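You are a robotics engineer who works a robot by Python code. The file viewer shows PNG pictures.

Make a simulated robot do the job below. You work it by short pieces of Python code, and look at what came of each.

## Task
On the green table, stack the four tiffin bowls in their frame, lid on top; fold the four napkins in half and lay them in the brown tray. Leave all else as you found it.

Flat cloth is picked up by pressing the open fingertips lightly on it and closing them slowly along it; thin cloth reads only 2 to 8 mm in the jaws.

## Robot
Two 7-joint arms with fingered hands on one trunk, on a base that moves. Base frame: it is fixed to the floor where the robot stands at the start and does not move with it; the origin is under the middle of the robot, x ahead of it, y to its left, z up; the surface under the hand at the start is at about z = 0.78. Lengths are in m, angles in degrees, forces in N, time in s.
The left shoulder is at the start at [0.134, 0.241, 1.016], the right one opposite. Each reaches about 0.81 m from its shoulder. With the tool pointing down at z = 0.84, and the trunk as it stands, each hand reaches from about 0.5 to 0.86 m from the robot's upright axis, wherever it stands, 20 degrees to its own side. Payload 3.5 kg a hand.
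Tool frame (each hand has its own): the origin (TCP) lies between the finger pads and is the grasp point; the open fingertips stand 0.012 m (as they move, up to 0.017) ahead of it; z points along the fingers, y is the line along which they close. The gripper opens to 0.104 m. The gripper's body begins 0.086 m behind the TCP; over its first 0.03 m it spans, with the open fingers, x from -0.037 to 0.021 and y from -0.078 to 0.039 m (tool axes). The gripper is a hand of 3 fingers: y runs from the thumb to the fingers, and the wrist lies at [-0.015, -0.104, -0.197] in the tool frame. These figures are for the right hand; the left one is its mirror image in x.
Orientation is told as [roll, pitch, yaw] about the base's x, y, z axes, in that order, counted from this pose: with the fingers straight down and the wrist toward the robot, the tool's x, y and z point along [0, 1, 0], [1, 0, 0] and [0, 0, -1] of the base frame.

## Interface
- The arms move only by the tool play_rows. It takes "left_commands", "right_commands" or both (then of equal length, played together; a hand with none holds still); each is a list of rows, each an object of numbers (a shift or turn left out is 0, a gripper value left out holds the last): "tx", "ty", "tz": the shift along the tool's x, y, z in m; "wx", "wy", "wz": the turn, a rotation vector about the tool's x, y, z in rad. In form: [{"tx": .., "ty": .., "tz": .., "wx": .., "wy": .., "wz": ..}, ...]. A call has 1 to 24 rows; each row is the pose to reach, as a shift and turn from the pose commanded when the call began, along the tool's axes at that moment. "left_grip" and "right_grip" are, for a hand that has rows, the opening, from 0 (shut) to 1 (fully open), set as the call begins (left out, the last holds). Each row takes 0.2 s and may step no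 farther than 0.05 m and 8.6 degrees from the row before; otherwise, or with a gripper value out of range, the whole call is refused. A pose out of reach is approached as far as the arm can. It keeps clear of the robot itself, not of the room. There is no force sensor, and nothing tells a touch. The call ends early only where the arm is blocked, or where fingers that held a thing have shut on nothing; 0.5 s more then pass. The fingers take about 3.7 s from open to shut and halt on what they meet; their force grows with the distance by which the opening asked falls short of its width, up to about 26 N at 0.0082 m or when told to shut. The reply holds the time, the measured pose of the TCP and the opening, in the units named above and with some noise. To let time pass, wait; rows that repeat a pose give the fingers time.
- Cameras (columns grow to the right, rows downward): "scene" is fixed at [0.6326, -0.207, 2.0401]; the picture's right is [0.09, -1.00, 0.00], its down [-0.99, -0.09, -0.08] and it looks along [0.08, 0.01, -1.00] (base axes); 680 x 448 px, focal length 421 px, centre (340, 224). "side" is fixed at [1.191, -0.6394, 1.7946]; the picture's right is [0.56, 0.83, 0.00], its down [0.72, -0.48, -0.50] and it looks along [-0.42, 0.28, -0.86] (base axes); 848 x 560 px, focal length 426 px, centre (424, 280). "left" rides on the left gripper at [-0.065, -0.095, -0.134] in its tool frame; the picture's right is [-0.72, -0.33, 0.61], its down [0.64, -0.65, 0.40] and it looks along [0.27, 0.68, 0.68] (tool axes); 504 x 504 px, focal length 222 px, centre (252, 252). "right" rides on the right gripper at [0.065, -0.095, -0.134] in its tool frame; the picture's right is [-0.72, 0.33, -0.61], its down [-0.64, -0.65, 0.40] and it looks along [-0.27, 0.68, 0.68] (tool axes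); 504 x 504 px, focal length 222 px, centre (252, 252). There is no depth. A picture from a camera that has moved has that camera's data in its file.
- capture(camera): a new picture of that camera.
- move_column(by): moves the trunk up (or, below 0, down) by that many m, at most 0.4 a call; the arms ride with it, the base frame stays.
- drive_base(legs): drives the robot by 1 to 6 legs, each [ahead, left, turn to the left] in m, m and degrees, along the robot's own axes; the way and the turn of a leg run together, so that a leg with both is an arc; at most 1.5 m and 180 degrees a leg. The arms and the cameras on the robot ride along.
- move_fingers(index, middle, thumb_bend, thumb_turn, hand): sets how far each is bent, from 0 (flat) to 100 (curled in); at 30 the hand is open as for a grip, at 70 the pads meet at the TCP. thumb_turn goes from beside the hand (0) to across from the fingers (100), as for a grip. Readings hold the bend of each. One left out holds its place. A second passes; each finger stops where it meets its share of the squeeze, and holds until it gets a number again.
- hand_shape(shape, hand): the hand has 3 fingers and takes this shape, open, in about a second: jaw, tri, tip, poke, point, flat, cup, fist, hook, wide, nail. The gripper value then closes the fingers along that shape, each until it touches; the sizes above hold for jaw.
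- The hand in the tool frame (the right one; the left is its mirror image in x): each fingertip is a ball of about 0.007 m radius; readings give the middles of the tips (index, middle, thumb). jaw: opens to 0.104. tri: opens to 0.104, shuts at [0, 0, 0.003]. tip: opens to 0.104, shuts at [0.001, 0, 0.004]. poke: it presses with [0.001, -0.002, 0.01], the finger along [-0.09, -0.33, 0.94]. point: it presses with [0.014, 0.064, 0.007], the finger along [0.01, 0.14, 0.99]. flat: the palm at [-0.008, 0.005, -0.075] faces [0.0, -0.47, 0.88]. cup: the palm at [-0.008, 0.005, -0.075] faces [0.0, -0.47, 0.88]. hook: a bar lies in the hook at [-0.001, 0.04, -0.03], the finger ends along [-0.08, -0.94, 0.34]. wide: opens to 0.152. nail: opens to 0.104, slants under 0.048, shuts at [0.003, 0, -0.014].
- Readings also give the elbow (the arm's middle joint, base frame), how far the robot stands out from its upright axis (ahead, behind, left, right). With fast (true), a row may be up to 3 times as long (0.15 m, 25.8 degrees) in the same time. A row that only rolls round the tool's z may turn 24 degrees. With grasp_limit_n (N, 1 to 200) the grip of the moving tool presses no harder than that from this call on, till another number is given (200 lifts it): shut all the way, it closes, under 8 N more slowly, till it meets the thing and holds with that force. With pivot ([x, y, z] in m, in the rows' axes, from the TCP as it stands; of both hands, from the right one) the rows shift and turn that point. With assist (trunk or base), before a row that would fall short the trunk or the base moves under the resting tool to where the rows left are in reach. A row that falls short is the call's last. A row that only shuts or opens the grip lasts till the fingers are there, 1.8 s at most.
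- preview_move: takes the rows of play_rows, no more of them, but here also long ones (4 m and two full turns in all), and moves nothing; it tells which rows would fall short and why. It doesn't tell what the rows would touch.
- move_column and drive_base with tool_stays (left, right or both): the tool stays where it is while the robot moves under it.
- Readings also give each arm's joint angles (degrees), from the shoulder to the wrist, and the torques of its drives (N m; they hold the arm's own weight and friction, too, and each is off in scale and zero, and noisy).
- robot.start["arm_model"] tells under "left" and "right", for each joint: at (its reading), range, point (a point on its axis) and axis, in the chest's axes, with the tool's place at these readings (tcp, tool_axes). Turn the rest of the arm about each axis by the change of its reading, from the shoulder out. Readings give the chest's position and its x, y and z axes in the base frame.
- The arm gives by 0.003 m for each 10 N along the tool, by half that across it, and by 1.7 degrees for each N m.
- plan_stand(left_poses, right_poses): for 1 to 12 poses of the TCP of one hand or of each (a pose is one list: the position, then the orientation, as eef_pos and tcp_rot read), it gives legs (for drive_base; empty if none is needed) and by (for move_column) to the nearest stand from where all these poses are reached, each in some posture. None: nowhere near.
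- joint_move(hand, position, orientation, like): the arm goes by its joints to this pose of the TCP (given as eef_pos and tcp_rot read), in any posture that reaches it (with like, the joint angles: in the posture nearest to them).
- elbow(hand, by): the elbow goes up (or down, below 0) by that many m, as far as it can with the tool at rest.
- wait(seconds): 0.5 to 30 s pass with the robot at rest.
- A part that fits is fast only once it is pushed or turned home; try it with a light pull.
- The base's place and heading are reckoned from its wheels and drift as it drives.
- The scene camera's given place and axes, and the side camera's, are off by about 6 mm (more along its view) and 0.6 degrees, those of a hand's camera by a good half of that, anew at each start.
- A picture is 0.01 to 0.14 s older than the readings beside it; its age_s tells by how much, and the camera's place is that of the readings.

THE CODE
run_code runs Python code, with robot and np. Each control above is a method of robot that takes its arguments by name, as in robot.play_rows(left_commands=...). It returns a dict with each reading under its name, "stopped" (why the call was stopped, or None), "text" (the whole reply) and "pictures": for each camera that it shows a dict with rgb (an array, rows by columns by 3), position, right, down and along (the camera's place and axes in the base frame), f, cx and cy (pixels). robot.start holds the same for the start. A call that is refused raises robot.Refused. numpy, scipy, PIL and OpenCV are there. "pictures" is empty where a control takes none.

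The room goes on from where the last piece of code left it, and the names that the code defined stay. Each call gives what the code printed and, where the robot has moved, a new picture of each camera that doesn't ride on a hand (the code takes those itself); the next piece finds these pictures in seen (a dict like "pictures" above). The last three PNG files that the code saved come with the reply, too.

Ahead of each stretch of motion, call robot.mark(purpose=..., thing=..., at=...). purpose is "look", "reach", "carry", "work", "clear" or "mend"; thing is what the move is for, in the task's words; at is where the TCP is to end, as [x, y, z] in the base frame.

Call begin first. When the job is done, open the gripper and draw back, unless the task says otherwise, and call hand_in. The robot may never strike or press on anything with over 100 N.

Request:
begin()

```text
The code runs in /workdir/runs/start0.
time_s: 0.0
left_eef_pos: [0.4676, 0.2883, 0.9516]
left_tcp_rot: [0.0, 0.0, 0.0]
left_opening: 0.1037
left_shape: jaw
left_bend: [30.0, 30.0, 30.0, 97.0]
left_fingertips: [[-0.0059, 0.0585, 0.0031], [0.0112, 0.059, 0.004], [-0.0001, -0.0584, 0.0021]]
left_joint angles: [92.4, 69.9, -38.2, 135.8, 79.0, -101.6, 56.9]
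left_joint torques: [7.97, 1.15, 4.94, -1.3, -0.42, 0.27, 0.13]
left_elbow: [0.256, 0.518, 1.004]
right_eef_pos: [0.4928, -0.5231, 0.961]
right_tcp_rot: [0.1, 0.0, 0.0]
right_opening: 0.1037
right_shape: jaw
right_bend: [30.0, 30.0, 30.0, 97.0]
right_fingertips: [[0.0058, 0.0581, 0.0033], [-0.0112, 0.0588, 0.004], [-0.0008, -0.0588, 0.0012]]
right_joint angles: [31.0, 81.1, 24.8, 100.1, 82.0, -91.4, 6.3]
right_joint torques: [4.25, 12.23, 7.62, 1.22, -0.14, 0.77, 0.1]
right_elbow: [0.167, -0.54, 0.988]
trunk travel left (down, up): [-0.117, 0.638]
robot x, y, heading: [0.0012, -0.0049, -0.2]
stands out: [0.57, 0.24, 0.59, 0.61]
chest position: [0.1148, -0.0, 1.0224]
chest axes: [[0.9478, 0.0, -0.3188], [0.0, 1.0, 0.0], [0.3188, 0.0, 0.9478]]
at 0 s; pictures: scene, side
```

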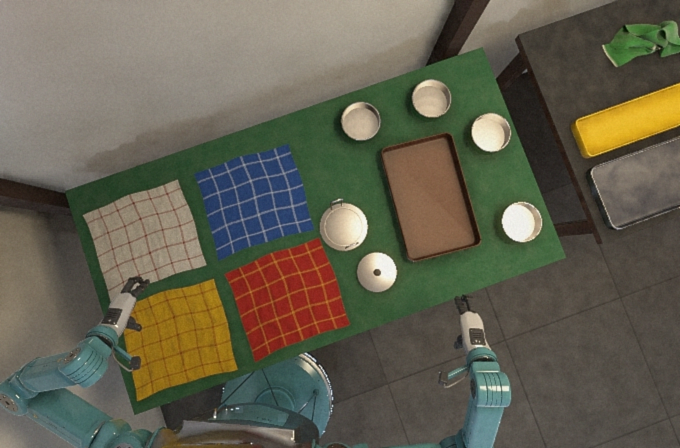

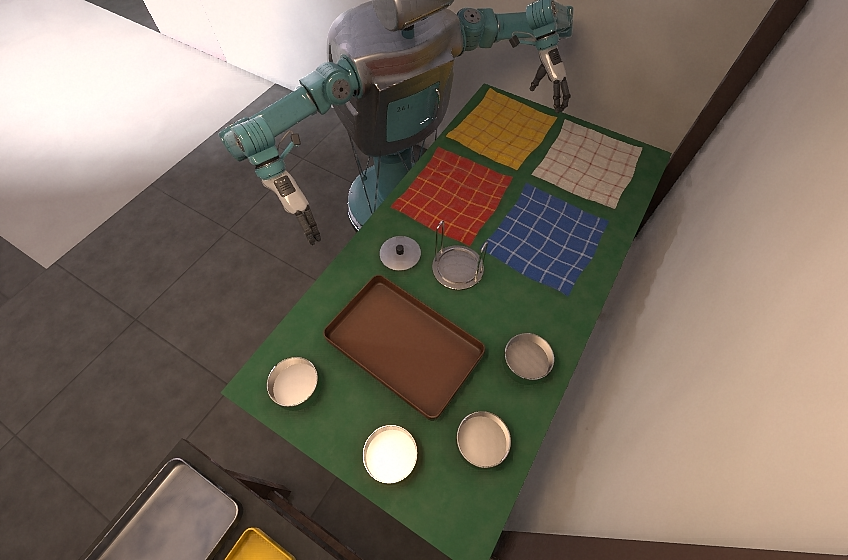

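```python
from PIL import Image
import cv2
print(robot.start.keys())
for k,v in robot.start.items():
    if k not in ('pictures',): print(k, v)
P=robot.start['pictures']
for k,v in P.items():
    print(k,{a:b for a,b in v.items() if a!='rgb'})
def save(img,name,box=None,s=3):
    im=Image.fromarray(img)
    if box: im=im.crop(box)
    im=im.resize((int(im.width*s),int(im.height*s)),Image.BICUBIC); im.save(name)
save(P['scene']['rgb'],'a.png',(290,50,580,310),4)
save(P['side']['rgb'],'b.png',(350,190,530,330),7)
save(P['side']['rgb'],'c.png',(250,260,580,500),4)
```

```text
dict_keys(['stopped', 'text', 'time_s', 'left_eef_pos', 'left_tcp_rot', 'left_opening', 'left_shape', 'left_bend', 'left_fingertips', 'left_joint angles', 'left_joint torques', 'left_elbow', 'right_eef_pos', 'right_tcp_rot', 'right_opening', 'right_shape', 'right_bend', 'right_fingertips', 'right_joint angles', 'right_joint torques', 'right_elbow', 'trunk travel left (down, up)', 'robot x, y, heading', 'stands out', 'chest position', 'chest axes', 'pictures', 'arm_model'])
stopped None
text time_s: 0.0
left_eef_pos: [0.4676, 0.2883, 0.9516]
left_tcp_rot: [0.0, 0.0, 0.0]
left_opening: 0.1037
left_shape: jaw
left_bend: [30.0, 30.0, 30.0, 97.0]
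left_fingertips: [[-0.0059, 0.0585, 0.0031], [0.0112, 0.059, 0.004], [-0.0001, -0.0584, 0.0021]]
left_joint angles: [92.4, 69.9, -38.2, 135.8, 79.0, -101.6, 56.9]
left_joint torques: [7.97, 1.15, 4.94, -1.3, -0.42, 0.27, 0.13]
left_elbow: [0.256, 0.518, 1.004]
right_eef_pos: [0.4928, -0.5231, 0.961]
right_tcp_rot: [0.1, 0.0, 0.0]
right_opening: 0.1037
right_shape: jaw
right_bend: [30.0, 30.0, 30.0, 97.0]
right_fingertips: [[0.0058, 0.0581, 0.0033], [-0.0112, 0.0588, 0.004], [-0.0008, -0.0588, 0.0012]]
right_joint angles: [31.0, 81.1, 24.8, 100.1, 82.0, -91.4, 6.3]
right_joint torques: [4.25, 12.23, 7.62, 1.22, -0.14, 0.77, 0.1]
right_elbow: [0.167, -0.54, 0.988]
trunk travel left (down, up): [-0.117, 0.638]
robot x, y, heading: [0.0012, -0.0049, -0.2]
stands out: [0.57, 0.24, 0.59, 0.61]
chest position: [0.1148, -0.0, 1.0224]
chest axes: [[0.9478, 0.0, -0.3188], [0.0, 1.0, 0.0], [0.3188, 0.0, 0.9478]]
time_s 0.0
left_eef_pos [0.4676, 0.2883, 0.9516]
left_tcp_rot [0.0, 0.0, 0.0]
left_opening 0.1037
left_shape jaw
left_bend [30.0, 30.0, 30.0, 97.0]
left_fingertips [[-0.0059, 0.0585, 0.0031], [0.0112, 0.059, 0.004], [-0.0001, -0.0584, 0.0021]]
left_joint angles [92.4, 69.9, -38.2, 135.8, 79.0, -101.6, 56.9]
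left_joint torques [7.97, 1.15, 4.94, -1.3, -0.42, 0.27, 0.13]
left_elbow [0.256, 0.518, 1.004]
right_eef_pos [0.4928, -0.5231, 0.961]
right_tcp_rot [0.1, 0.0, 0.0]
right_opening 0.1037
right_shape jaw
right_bend [30.0, 30.0, 30.0, 97.0]
right_fingertips [[0.0058, 0.0581, 0.0033], [-0.0112, 0.0588, 0.004], [-0.0008, -0.0588, 0.0012]]
right_joint angles [31.0, 81.1, 24.8, 100.1, 82.0, -91.4, 6.3]
right_joint torques [4.25, 12.23, 7.62, 1.22, -0.14, 0.77, 0.1]
right_elbow [0.167, -0.54, 0.988]
trunk travel left (down, up) [-0.117, 0.638]
robot x, y, heading [0.0012, -0.0049, -0.2]
stands out [0.57, 0.24, 0.59, 0.61]
chest position [0.1148, -0.0, 1.0224]
chest axes [[0.9478, 0.0, -0.3188], [0.0, 1.0, 0.0], [0.3188, 0.0, 0.9478]]
arm_model {'left': {'at': [92.44, 69.89, -38.2, 135.78, 79.01, -101.64, 56.95], 'range': [[-66.0, 170.0], [-23.0, 147.0], [-147.0, 147.0], [2.0, 144.0], [-164.0, 164.0], [-115.0, 115.0], [-172.0, 172.0]], 'point': [[0.02, 0.1735, 0.0], [0.02, 0.2405, 0.0], [0.0511, 0.3255, 0.0013], [0.1393, 0.5176, 0.0277], [0.1695, 0.4589, 0.094], [0.1951, 0.3034, 0.199], [0.2404, 0.3034, 0.1679]], 'axis': [[0.0, -1.0, 0.0], [-0.0426, 0.0, 0.9991], [-0.3436, -0.939, -0.0146], [0.7636, -0.2703, -0.5864], [-0.135, 0.8213, -0.5543], [-0.4742, -0.5448, -0.6916], [-0.8248, 0.0002, 0.5654]], 'slides': [False, False, False, False, False, False, False], 'tcp': [0.3569, 0.2883, 0.0453], 'tool_axes': [[0.0006, 1.0, 0.0005], [0.9479, -0.0007, 0.3185], [0.3185, 0.0003, -0.9479]]}, 'right': {'at': [31.03, 81.09, 24.81, 100.07, 82.05, -91.44, 6.32], 'range': [[-66.0, 170.0], [-23.0, 147.0], [-147.0, 147.0], [2.0, 144.0], [-164.0, 164.0], [-115.0, 115.0], [-172.0, 172.0]], 'point': [[0.02, -0.1735, 0.0], [0.02, -0.2405, 0.0], [0.0272, -0.3299, -0.012], [0.0603, -0.5403, -0.0164],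 [0.1136, -0.5589, 0.0582], [0.2162, -0.5384, 0.2161], [0.2615, -0.5383, 0.1849]], 'axis': [[0.0, -1.0, 0.0], [-0.8569, 0.0, -0.5155], [0.0799, -0.9879, -0.1328], [-0.8218, -0.1407, 0.5521], [0.5415, 0.1087, 0.8336], [0.0619, -0.9941, 0.0894], [0.8245, 0.0005, -0.5658]], 'slides': [False, False, False, False, False, False, False], 'tcp': [0.3779, -0.5231, 0.0623], 'tool_axes': [[0.0004, 1.0, 0.0015], [0.9481, -0.0009, 0.318], [0.318, 0.0013, -0.9481]]}}
scene {'position': array([ 0.6326, -0.207 ,  2.0401]), 'right': array([ 0.0853, -0.9964,  0.    ]), 'down': array([-0.9933, -0.085 , -0.0788]), 'along': array([ 0.0785,  0.0067, -0.9969]), 'f': 421.0, 'cx': 340.0, 'cy': 224.0, 'age_s': 0.032}
right {'position': array([ 0.3981, -0.4573,  1.0951]), 'right': array([ 0.3272, -0.7197,  0.6125]), 'down': array([-0.6525, -0.6408, -0.4045]), 'along': array([ 0.6836, -0.2673, -0.6792]), 'f': 221.7, 'cx': 252.0, 'cy': 252.0, 'age_s': 0.049}
left {'position': array([0.3721, 0.2239, 1.0855]), 'right': array([-0.3257, -0.7195, -0.6134]), 'down': array([-0.6531,  0.6403, -0.4043]), 'along': array([ 0.6837,  0.2689, -0.6784]), 'f': 221.7, 'cx': 252.0, 'cy': 252.0, 'age_s': 0.023}
side {'position': array([ 1.191 , -0.6394,  1.7946]), 'right': array([0.5582, 0.8297, 0.    ]), 'down': array([ 0.7174, -0.4826, -0.5024]), 'along': array([-0.4169,  0.2805, -0.8646]), 'f': 425.7, 'cx': 424.0, 'cy': 280.0, 'age_s': 0.027}
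at 0 s; pictures: a.png, b.png, c.png
```

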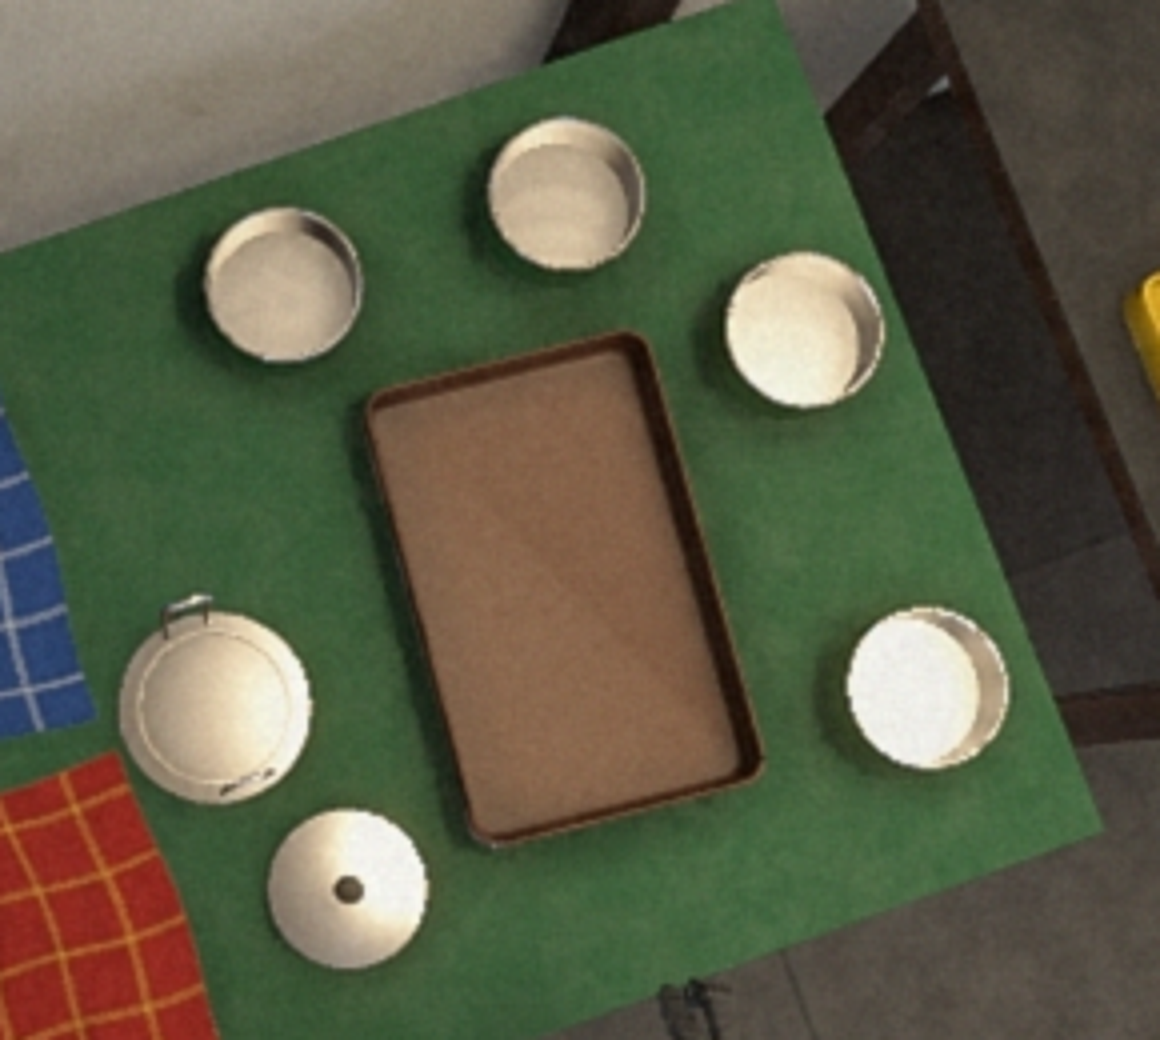

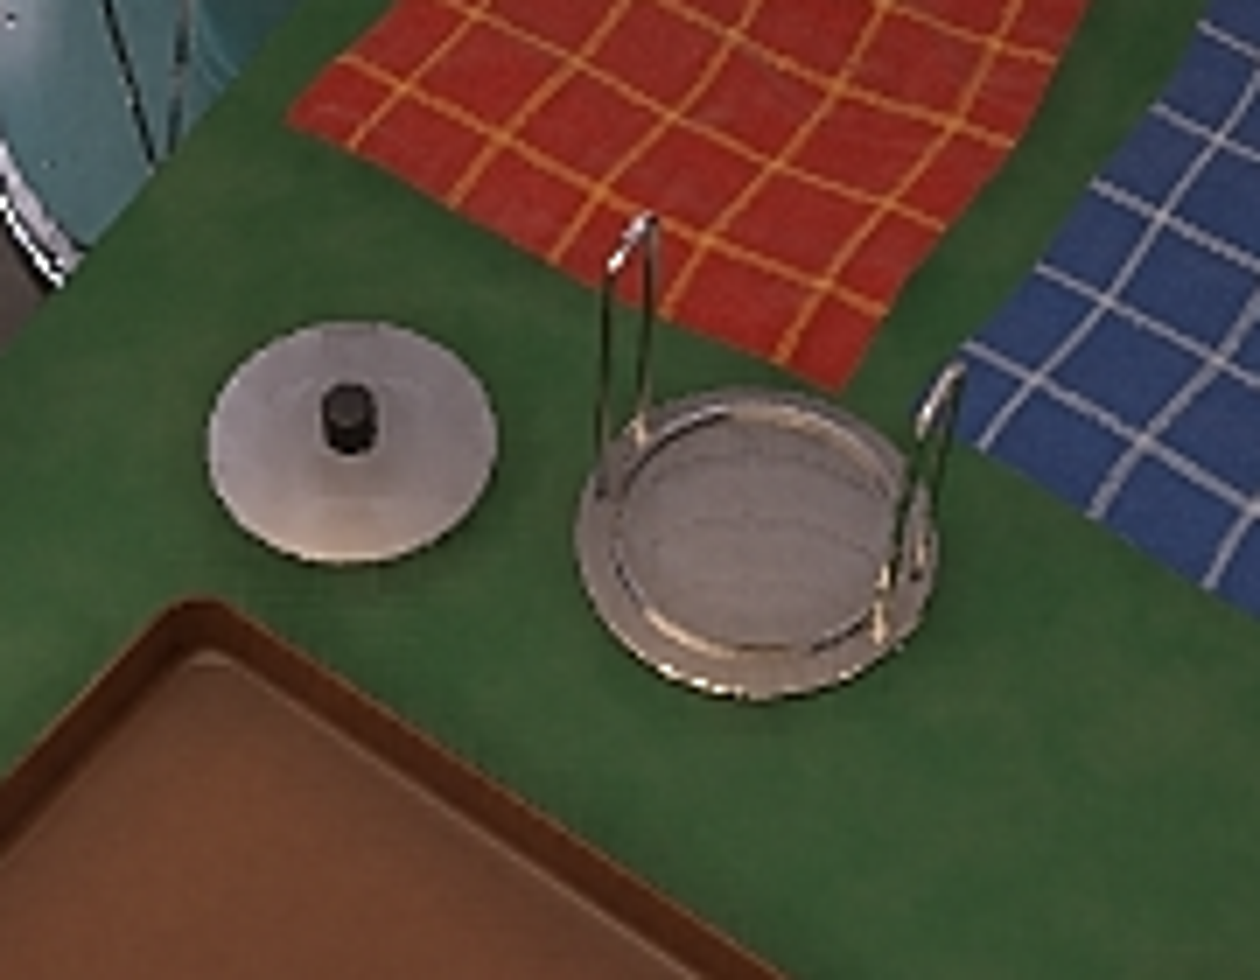

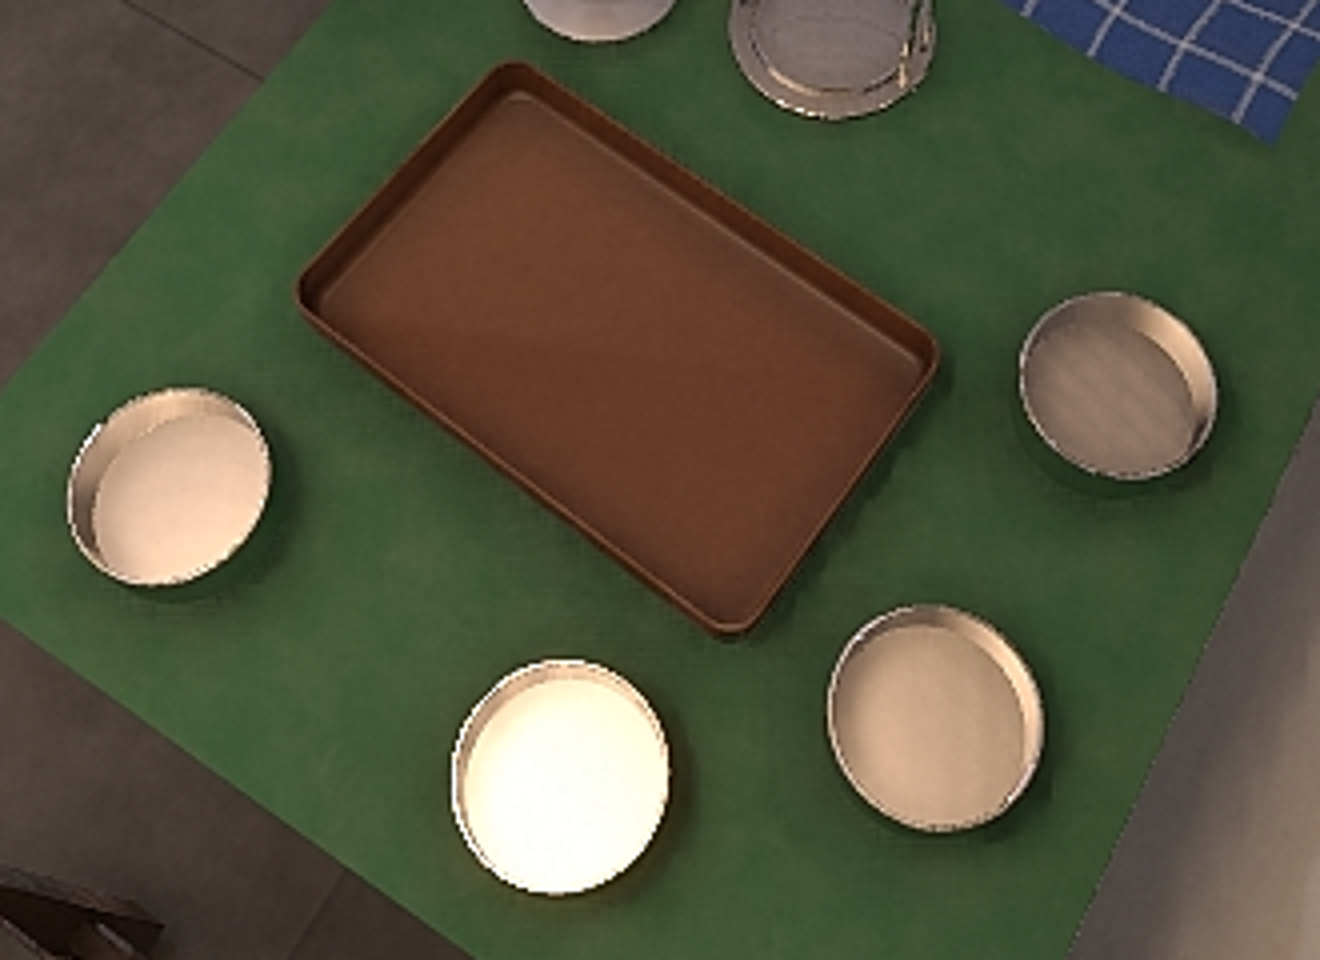

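```python
save(P['left']['rgb'],'a.png',None,2)
save(P['right']['rgb'],'b.png',None,2)
save(P['scene']['rgb'],'c.png',(60,120,380,430),4)
```

```text
at 0 s; pictures: a.png, b.png, c.png
```

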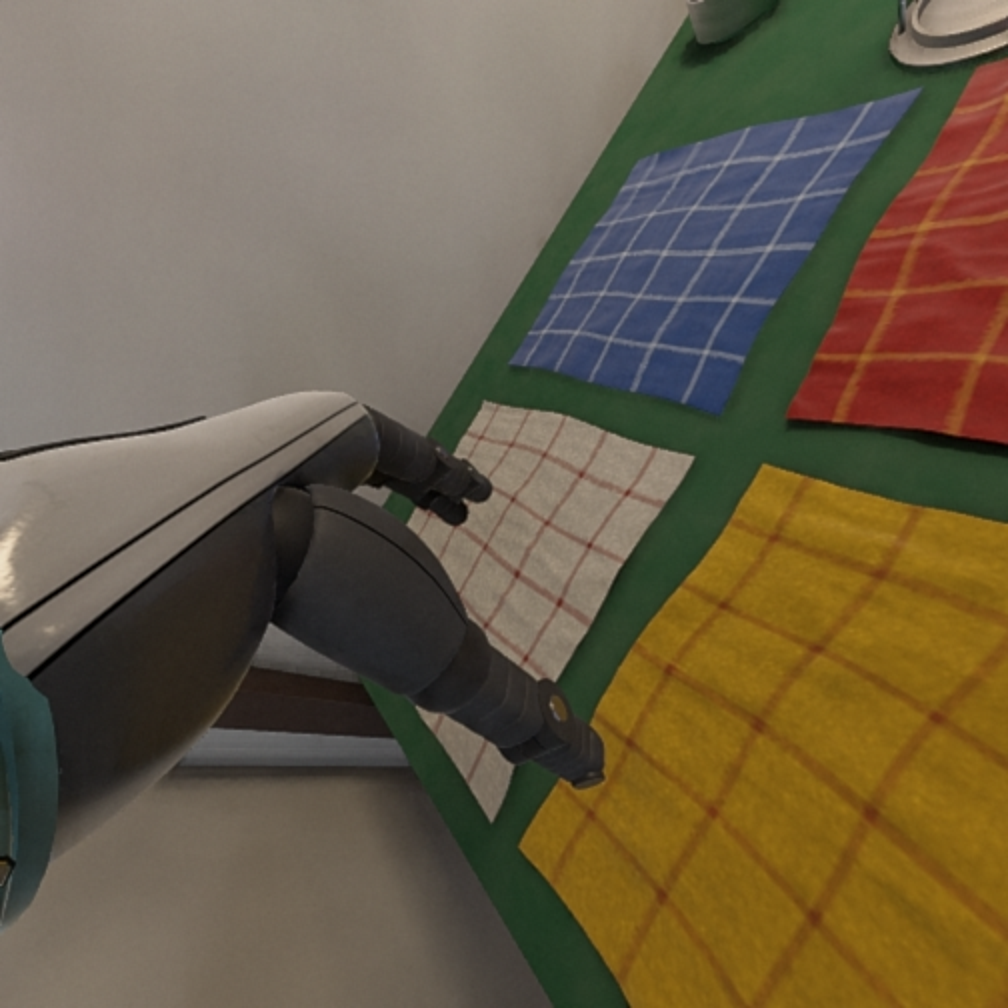

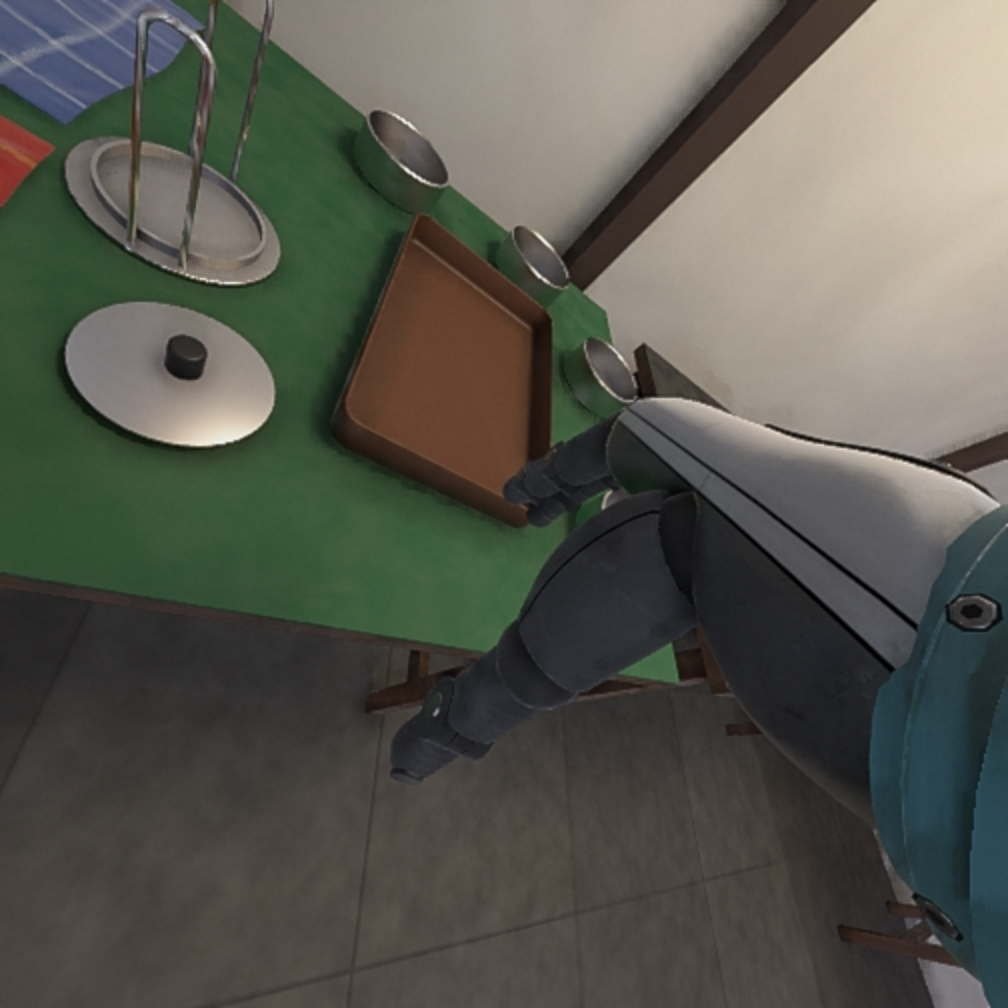

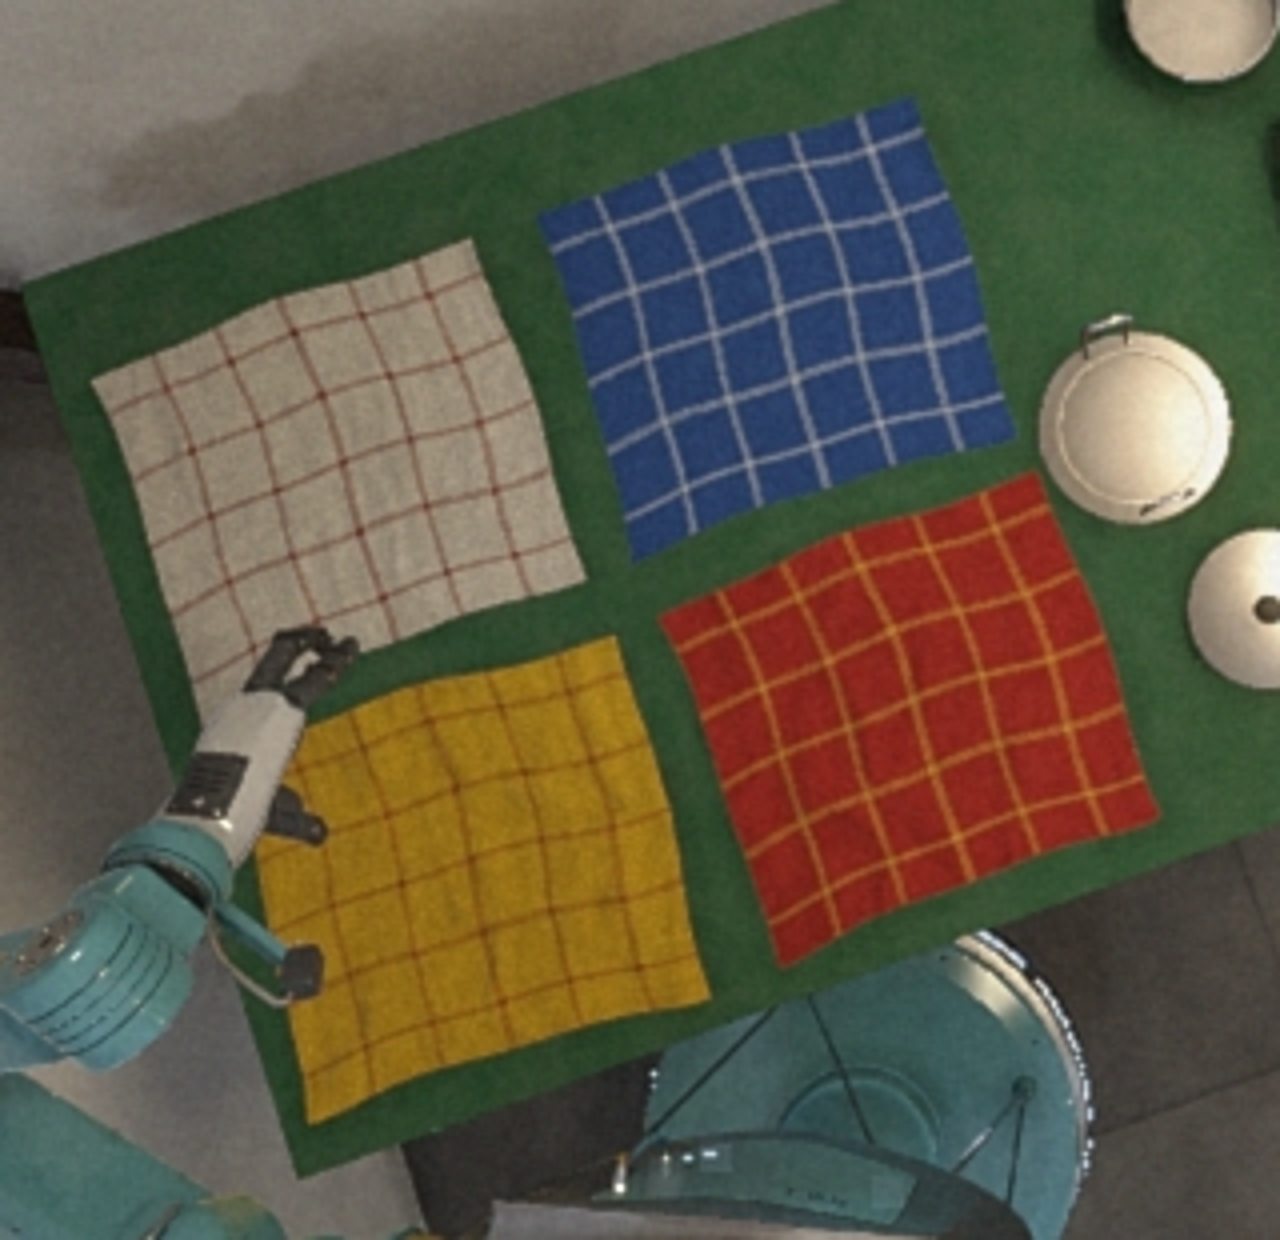

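```python
from scipy.spatial.transform import Rotation as Rot
from scipy.optimize import least_squares
np.set_printoptions(precision=4,suppress=True,linewidth=150)
def ray(c,u,v):
    d=np.array(c['along'])+np.array(c['right'])*(u-c['cx'])/c['f']+np.array(c['down'])*(v-c['cy'])/c['f']
    return np.array(c['position']),d/np.linalg.norm(d)
def onz(c,u,v,z):
    o,d=ray(c,u,v); return o+d*(z-o[2])/d[2]
def proj(c,p):
    q=np.array(p)-np.array(c['position']); z=q@np.array(c['along'])
    return np.stack([c['cx']+c['f']*(q@np.array(c['right']))/z, c['cy']+c['f']*(q@np.array(c['down']))/z],-1)
def tri(obs):
    A=np.zeros((3,3));b=np.zeros(3)
    for c,u,v in obs:
        o,d=ray(c,u,v);M=np.eye(3)-np.outer(d,d);A+=M;b+=M@o
    p=np.linalg.solve(A,b)
    return p,[np.round(proj(c,p)-[u,v],1).tolist() for c,u,v in obs]
S,D,L,R=P['scene'],P['side'],P['left'],P['right']
save(D['rgb'],'a.png',(380,70,690,310),4)
c=lambda u,v:(S,60+u/4,120+v/4)
a=lambda u,v:(S,290+u/4,50+v/4)
b=lambda u,v:(D,350+u/7,190+v/7)
cc=lambda u,v:(D,250+u/4,260+v/4)
l=lambda u,v:(L,u/2,v/2)
r=lambda u,v:(R,u/2,v/2)
print('red far right',tri([c(1038,472),b(843,390),r(54,149)]))
print('red near right',tri([c(1161,818),b(287,122)]))
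print('blue near right',tri([c(1016,439),l(922,88),r(66,124)]))
print('blue nl',tri([c(635,563),l(722,414)]))
print('blue fl',tri([c(538,215),l(510,364)]))
print('white nr',tri([c(587,580),l(694,457)]))
print('yellow fr',tri([c(615,636),l(764,464)]))
print('red fl',tri([c(660,617),l(787,419)]))
print('table near right',tri([a(1103,829),(D,222,392),r(679,682)]))
print('knob top',tri([a(349,889),b(349,402),r(187,348)]))
print('near loop top',tri([a(247,781),b(632,235),r(178,25)]))
print('far loop top',tri([a(187,603),b(942,385)]))
```

```text
red far right (array([ 0.6831, -0.1388,  0.7795]), [[-0.7, 0.5], [-0.8, 1.1], [-0.3, -2.0]])
red near right (array([ 0.4396, -0.2539,  0.7894]), [[0.1, 0.1], [0.1, -0.0]])
blue near right (array([ 0.7088, -0.1228,  0.7823]), [[0.2, -0.3], [1.8, 1.4], [0.4, -2.0]])
blue nl (array([0.5918, 0.1515, 0.7843]), [[-0.1, -0.1], [0.3, -0.1]])
blue fl (array([0.8458, 0.2532, 0.7858]), [[-0.4, -0.1], [0.5, -0.2]])
white nr (array([0.5768, 0.1867, 0.7842]), [[-0.4, -0.3], [1.1, -0.2]])
yellow fr (array([0.5372, 0.1603, 0.7851]), [[-0.1, -0.1], [0.5, -0.0]])
red fl (array([0.5539, 0.1287, 0.7847]), [[-0.1, -0.1], [0.4, -0.0]])
table near right (array([ 0.6891, -0.8825,  0.7782]), [[1.1, 0.5], [0.9, -0.2], [-0.5, -0.5]])
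knob top (array([ 0.5959, -0.3191,  0.8136]), [[0.2, 1.0], [0.3, 0.8], [-0.2, -1.5]])
near loop top (array([ 0.6649, -0.2352,  0.9354]), [[0.0, 0.6], [0.2, 0.7], [-0.2, -1.7]])
far loop top (array([ 0.7798, -0.1855,  0.9412]), [[-0.1, -0.1], [-0.2, -0.0]])
at 0 s; pictures: a.png
```

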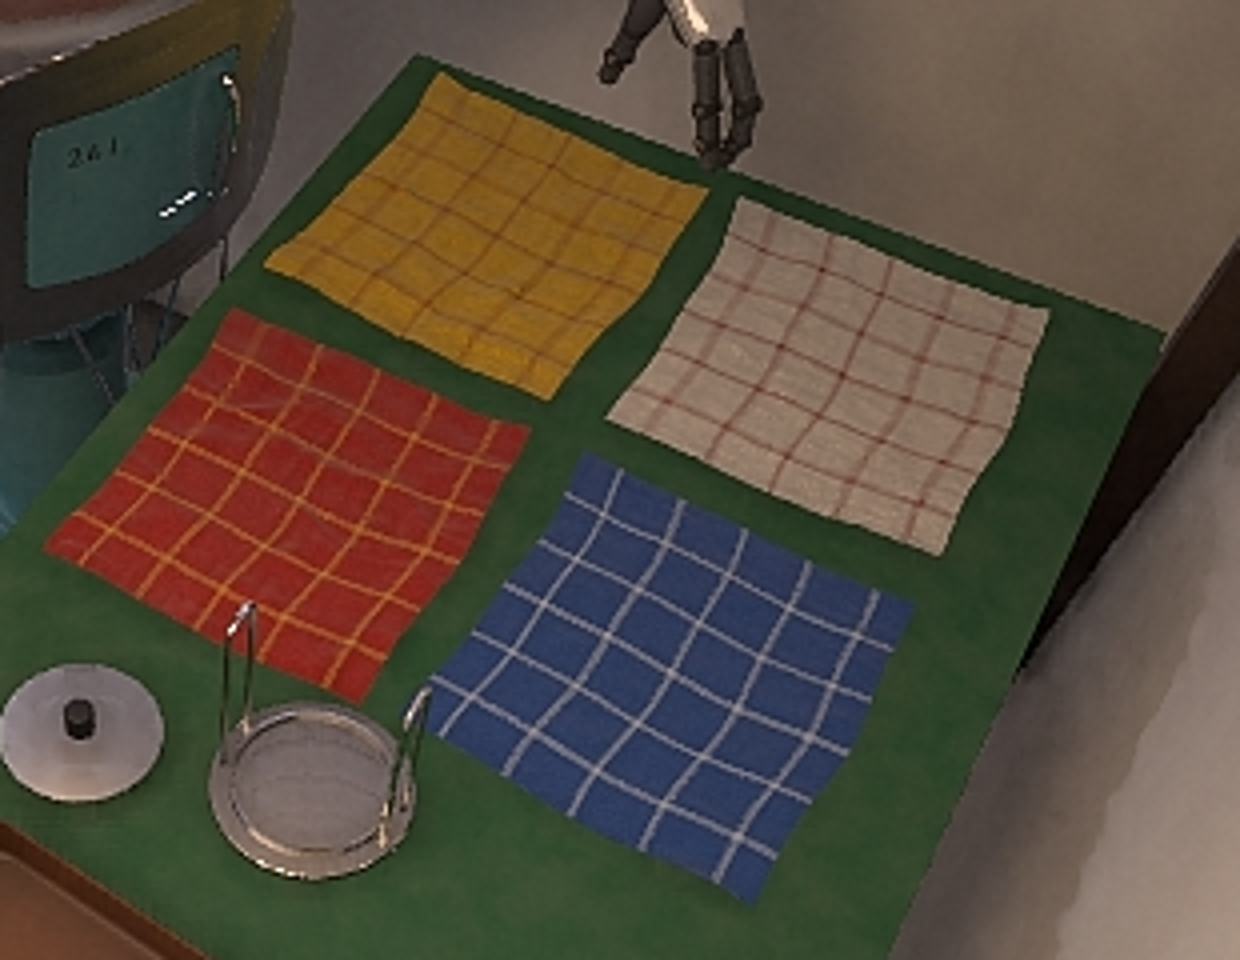

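```python
d=lambda u,v:(D,380+u/4,70+v/4)
pts={
'red_fr':([c(1038,472),b(843,390),r(54,149)],1),
'red_nr':([c(1161,818),b(287,122)],1),
'red_nl':([c(783,969),d(231,306)],1),
'red_fl':([c(660,617),l(787,419),d(532,428)],1),
'blue_nr':([c(1016,439),l(922,88),r(66,124)],1),
'blue_nl':([c(635,563),l(722,414),d(586,451)],1),
'blue_fl':([c(538,215),l(510,364),d(915,604)],1),
'blue_fr':([c(913,96),l(637,159),d(756,904)],1),
'white_nr':([c(587,580),l(694,457),d(606,416)],1),
'white_fr':([c(471,238),l(483,401),d(942,556)],1),
'white_fl':([c(91,381),d(1050,309)],1),
'white_nl':([l(493,823),d(739,196)],1),
'yel_fr':([c(615,636),l(764,464),d(550,401)],1),
'yel_nr':([c(710,998),d(264,265)],1),
'yel_nl':([c(309,1125),d(441,71)],1),
'yel_fl':([l(519,847),d(711,189)],1),
'tab_nr':([a(1103,829),(D,222,392),r(679,682)],1),
'tab_nl':([c(300,1178),d(416,54)],1),
'tab_fl':([c(22,286),d(1165,332)],1),
'knob':([a(349,889),b(349,402),r(187,348)],0),
'nloop':([a(247,781),b(632,235),r(178,25)],0),
'floop':([a(187,603),b(942,385)],0),
}
def adj(cam,x):
    Rm=Rot.from_rotvec(x[3:6]).as_matrix(); o=dict(cam)
    o['position']=np.array(cam['position'])+x[:3]
    for k in('right','down','along'):o[k]=Rm@np.array(cam[k])
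    return o
cams=[S,D,L,R]; idx=lambda cm:[i for i,k in enumerate(cams) if k is cm][0]
names=list(pts)
x0=np.concatenate([np.zeros(24),[0.782]]+[tri(pts[n][0])[0] for n in names])
def res(x):
    cs=[adj(cams[i],x[6*i:6*i+6]) for i in range(4)]; out=[]
    for i in range(4):
        s=1 if i<2 else 0.55
        out+=list(x[6*i:6*i+3]/(0.005*s))+list(x[6*i+3:6*i+6]/(np.radians(0.45)*s))
    out.append((x[24]-0.782)/0.005)
    for j,n in enumerate(names):
        p=x[25+3*j:28+3*j]
        for cm,u,v in pts[n][0]: out+=list((proj(cs[idx(cm)],p)-[u,v])/0.5)
        if pts[n][1]: out.append((p[2]-x[24]+(0.002 if n.startswith('tab') else 0))/0.002)
    return np.array(out)
sol=least_squares(res,x0); X=sol.x
print(sol.cost, X[24]); 
for i in range(4): print(X[6*i:6*i+3],np.degrees(X[6*i+3:6*i+6]))
W={n:X[25+3*j:28+3*j] for j,n in enumerate(names)}
for n in names: print(n,W[n])
S2,D2,L2,R2=[adj(cams[i],X[6*i:6*i+6]) for i in range(4)]
e=W['tab_nl']-W['tab_nr']; print(np.degrees(np.arctan2(e[1],e[0]))-90,np.linalg.norm(e))
e=W['tab_fl']-W['tab_nl']; print(np.degrees(np.arctan2(e[1],e[0])),np.linalg.norm(e))
```

```text
14.382803473611133 0.7831445613680325
[-0.001   0.001   0.0062] [-0.1148 -0.0052  0.1061]
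[-0.0033  0.0023 -0.0032] [-0.1829 -0.1372  0.0181]
[-0.0002 -0.0002 -0.0027] [-0.1381  0.2056 -0.1665]
[ 0.0015 -0.0008  0.0015] [ 0.0691 -0.0947  0.0383]
red_fr [ 0.6835 -0.141   0.781 ]
red_nr [ 0.4375 -0.2556  0.7829]
red_nl [0.3044 0.0107 0.7832]
red_fl [0.5512 0.1285 0.7843]
blue_nr [ 0.7086 -0.1238  0.7823]
blue_nl [0.59   0.1508 0.7823]
blue_fl [0.8441 0.2528 0.7831]
blue_fr [ 0.9625 -0.0204  0.7838]
white_nr [0.5742 0.1866 0.7839]
white_fr [0.8234 0.3028 0.7845]
white_fl [0.6891 0.5735 0.7835]
white_nl [0.441  0.4567 0.7832]
yel_fr [0.5351 0.1599 0.7838]
yel_nr [0.2793 0.062  0.783 ]
yel_nl [0.1643 0.343  0.7842]
yel_fl [0.4209 0.4413 0.7833]
tab_nr [ 0.6906 -0.8837  0.7806]
tab_nl [0.1257 0.3455 0.7806]
tab_fl [0.7574 0.6369 0.7803]
knob [ 0.5969 -0.3207  0.8145]
nloop [ 0.6655 -0.2368  0.9369]
floop [ 0.7798 -0.1867  0.9376]
24.682561895153384 1.3527408771748486
24.769630949585544 0.695616209971105
at 0 s; pictures: none, as the robot has not moved
```

```python
TH=np.radians(24.7); U=np.array([np.cos(TH),np.sin(TH),0]); V=np.array([-np.sin(TH),np.cos(TH),0]); Z=np.array([0,0,1.])
def T(p): p=np.array(p); return np.array([p@U,p@V,p[2]])
def B(u,v,z): return u*U+v*V+z*Z
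for n in names: print(n,T(W[n]))
from scipy.ndimage import map_coordinates, gaussian_filter
def circ(x,n=72):
    t=np.linspace(0,2*np.pi,n,endpoint=False)
    return np.stack([x[0]+x[3]*np.cos(t),x[1]+x[3]*np.sin(t),x[2]+0*t],1)
def nong(rgb):
    f=rgb.astype(float); return f[...,0]
def edgepts(cam,x,rng=3,img=None,sign=-1,n=72):
    # outward edge (bright in, dark out)
    im=gaussian_filter(nong(cam['rgb']) if img is None else img,0.5)
    q=proj(cam,circ(x,n)); tng=np.roll(q,-1,0)-np.roll(q,1,0); nn=np.stack([tng[:,1],-tng[:,0]],1); nn/=np.linalg.norm(nn,axis=1)[:,None]
    if ((q-q.mean(0))*nn).sum()<0: nn=-nn
    s=np.arange(-rng,rng+.01,0.1); out=[]
    for p,m in zip(q,nn):
        pr=map_coordinates(im,[p[1]+s*m[1]-.5,p[0]+s*m[0]-.5],order=3,prefilter=False)
        g=sign*np.gradient(pr); i=np.argmax(g)
        if 0<i<len(s)-1: out.append(p+s[i]*m)
    return np.array(out)
def fitc(obs,x0,fix=None):
    def rs(x):
        o=[]
        for cam,e in obs:
            p=np.array([onz(cam,u,v,x[2]) for u,v in e]); dist=np.linalg.norm(p-np.array(cam['position']),axis=1)
            o+=list((np.linalg.norm(p[:,:2]-x[:2],axis=1)-x[3])*cam['f']/dist)
        if fix:
            for i,val in fix.items(): o.append((x[i]-val)*1e5)
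        return np.array(o)
    s=least_squares(rs,x0,loss='soft_l1',f_scale=0.3); return s.x,np.median(np.abs(s.fun))
def A2(o): return ({id(S):S2,id(D):D2,id(L):L2,id(R):R2}[id(o[0])],o[1],o[2])
init={'b1':(a(284,285),cc(1118,385),.057),'b2':(a(566,193),cc(935,717),.057),'b3':(a(804,329),cc(561,776),.057),'b4':(a(927,688),cc(170,486),.057),'frame':(a(215,707),b(757,542),.071),'lid':(a(348,888),b(352,441),.059)}
C={}
for n,(o1,o2,rad) in init.items():
    p,e=tri([A2(o1),A2(o2)]); x=np.r_[p,rad]
    for it in range(3):
        x,m=fitc([(cm,edgepts(cm,x,2.0)) for cm in (S2,D2)],x)
    C[n]=x; print(n,x,m,T(x[:3]))
tray=[tri([A2(a(367,398)),A2(cc(944,352))]),tri([A2(a(639,328)),A2(cc(735,645))]),tri([A2(a(769,773)),A2(cc(290,294))]),tri([A2(a(480,850)),A2(cc(512,55))])]
for p,e in tray: print(p,T(p),e)
def draw(cam,curves,name,box=None,s=3):
    im=Image.fromarray(cam['rgb']); box=box or (0,0,im.width,im.height)
    im=np.array(im.crop(box).resize((int((box[2]-box[0])*s),int((box[3]-box[1])*s)),Image.BICUBIC))
    for cv in curves:
        for q in (proj(cam,np.atleast_2d(cv))-box[:2])*s:
            if np.all(np.abs(q)<1e4): cv2.circle(im,(int(q[0]),int(q[1])),1,(255,0,255),-1)
    Image.fromarray(im).save(name)
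draw(R2,[circ(x) for x in C.values()],'a.png',(0,0,340,270),4)
draw(D2,[circ(x) for x in C.values()],'b.png',(250,200,580,500),4)
```

```text
red_fr [ 0.5621 -0.4137  0.781 ]
red_nr [ 0.2907 -0.4151  0.7829]
red_nl [ 0.281  -0.1174  0.7832]
red_fl [ 0.5544 -0.1136  0.7843]
blue_nr [ 0.592  -0.4086  0.7823]
blue_nl [ 0.5991 -0.1095  0.7823]
blue_fl [ 0.8725 -0.1231  0.7831]
blue_fr [ 0.8659 -0.4207  0.7838]
white_nr [ 0.5996 -0.0704  0.7839]
white_fr [ 0.8746 -0.0689  0.7845]
white_fl [0.8657 0.233  0.7835]
white_nl [0.5915 0.2306 0.7832]
yel_fr [ 0.553  -0.0784  0.7838]
yel_nr [ 0.2796 -0.0604  0.783 ]
yel_nl [0.2926 0.243  0.7842]
yel_fl [0.5668 0.225  0.7833]
tab_nr [ 0.2582 -1.0914  0.7806]
tab_nl [0.2586 0.2613 0.7806]
tab_fl [0.9542 0.2622 0.7803]
knob [ 0.4083 -0.5408  0.8145]
nloop [ 0.5057 -0.4933  0.9369]
floop [ 0.6304 -0.4954  0.9376]
b1 [ 1.0377 -0.2365  0.8269  0.0582] 0.10411984952773734 [ 0.8439 -0.6485  0.8269]
b2 [ 1.1247 -0.4411  0.8259  0.0579] 0.17327794022758283 [ 0.8375 -0.8707  0.8259]
b3 [ 1.0373 -0.6238  0.826   0.058 ] 0.15656681117555094 [ 0.6817 -1.0001  0.826 ]
b4 [ 0.7792 -0.7288  0.8266  0.0579] 0.26540559560102106 [ 0.4034 -0.9877  0.8266]
frame [ 0.7232 -0.2121  0.783   0.0717] 0.18364692322686507 [ 0.5684 -0.4949  0.783 ]
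lid [ 0.597  -0.3219  0.7892  0.0584] 0.14061264261276119 [ 0.4078 -0.5419  0.7892]
[ 0.9615 -0.3047  0.8126] [ 0.7462 -0.6786  0.8126] [[0.1, 0.1], [0.1, -0.0]]
[ 1.033  -0.5059  0.8078] [ 0.7271 -0.8912  0.8078] [[0.5, 0.4], [0.9, 0.0]]
[ 0.7086 -0.6176  0.8194] [ 0.3857 -0.8572  0.8194] [[-0.1, -0.1], [-0.2, -0.1]]
[ 0.634  -0.4141  0.8114] [ 0.4029 -0.6411  0.8114] [[0.2, 0.1], [0.2, -0.0]]
at 0 s; pictures: a.png, b.png
```

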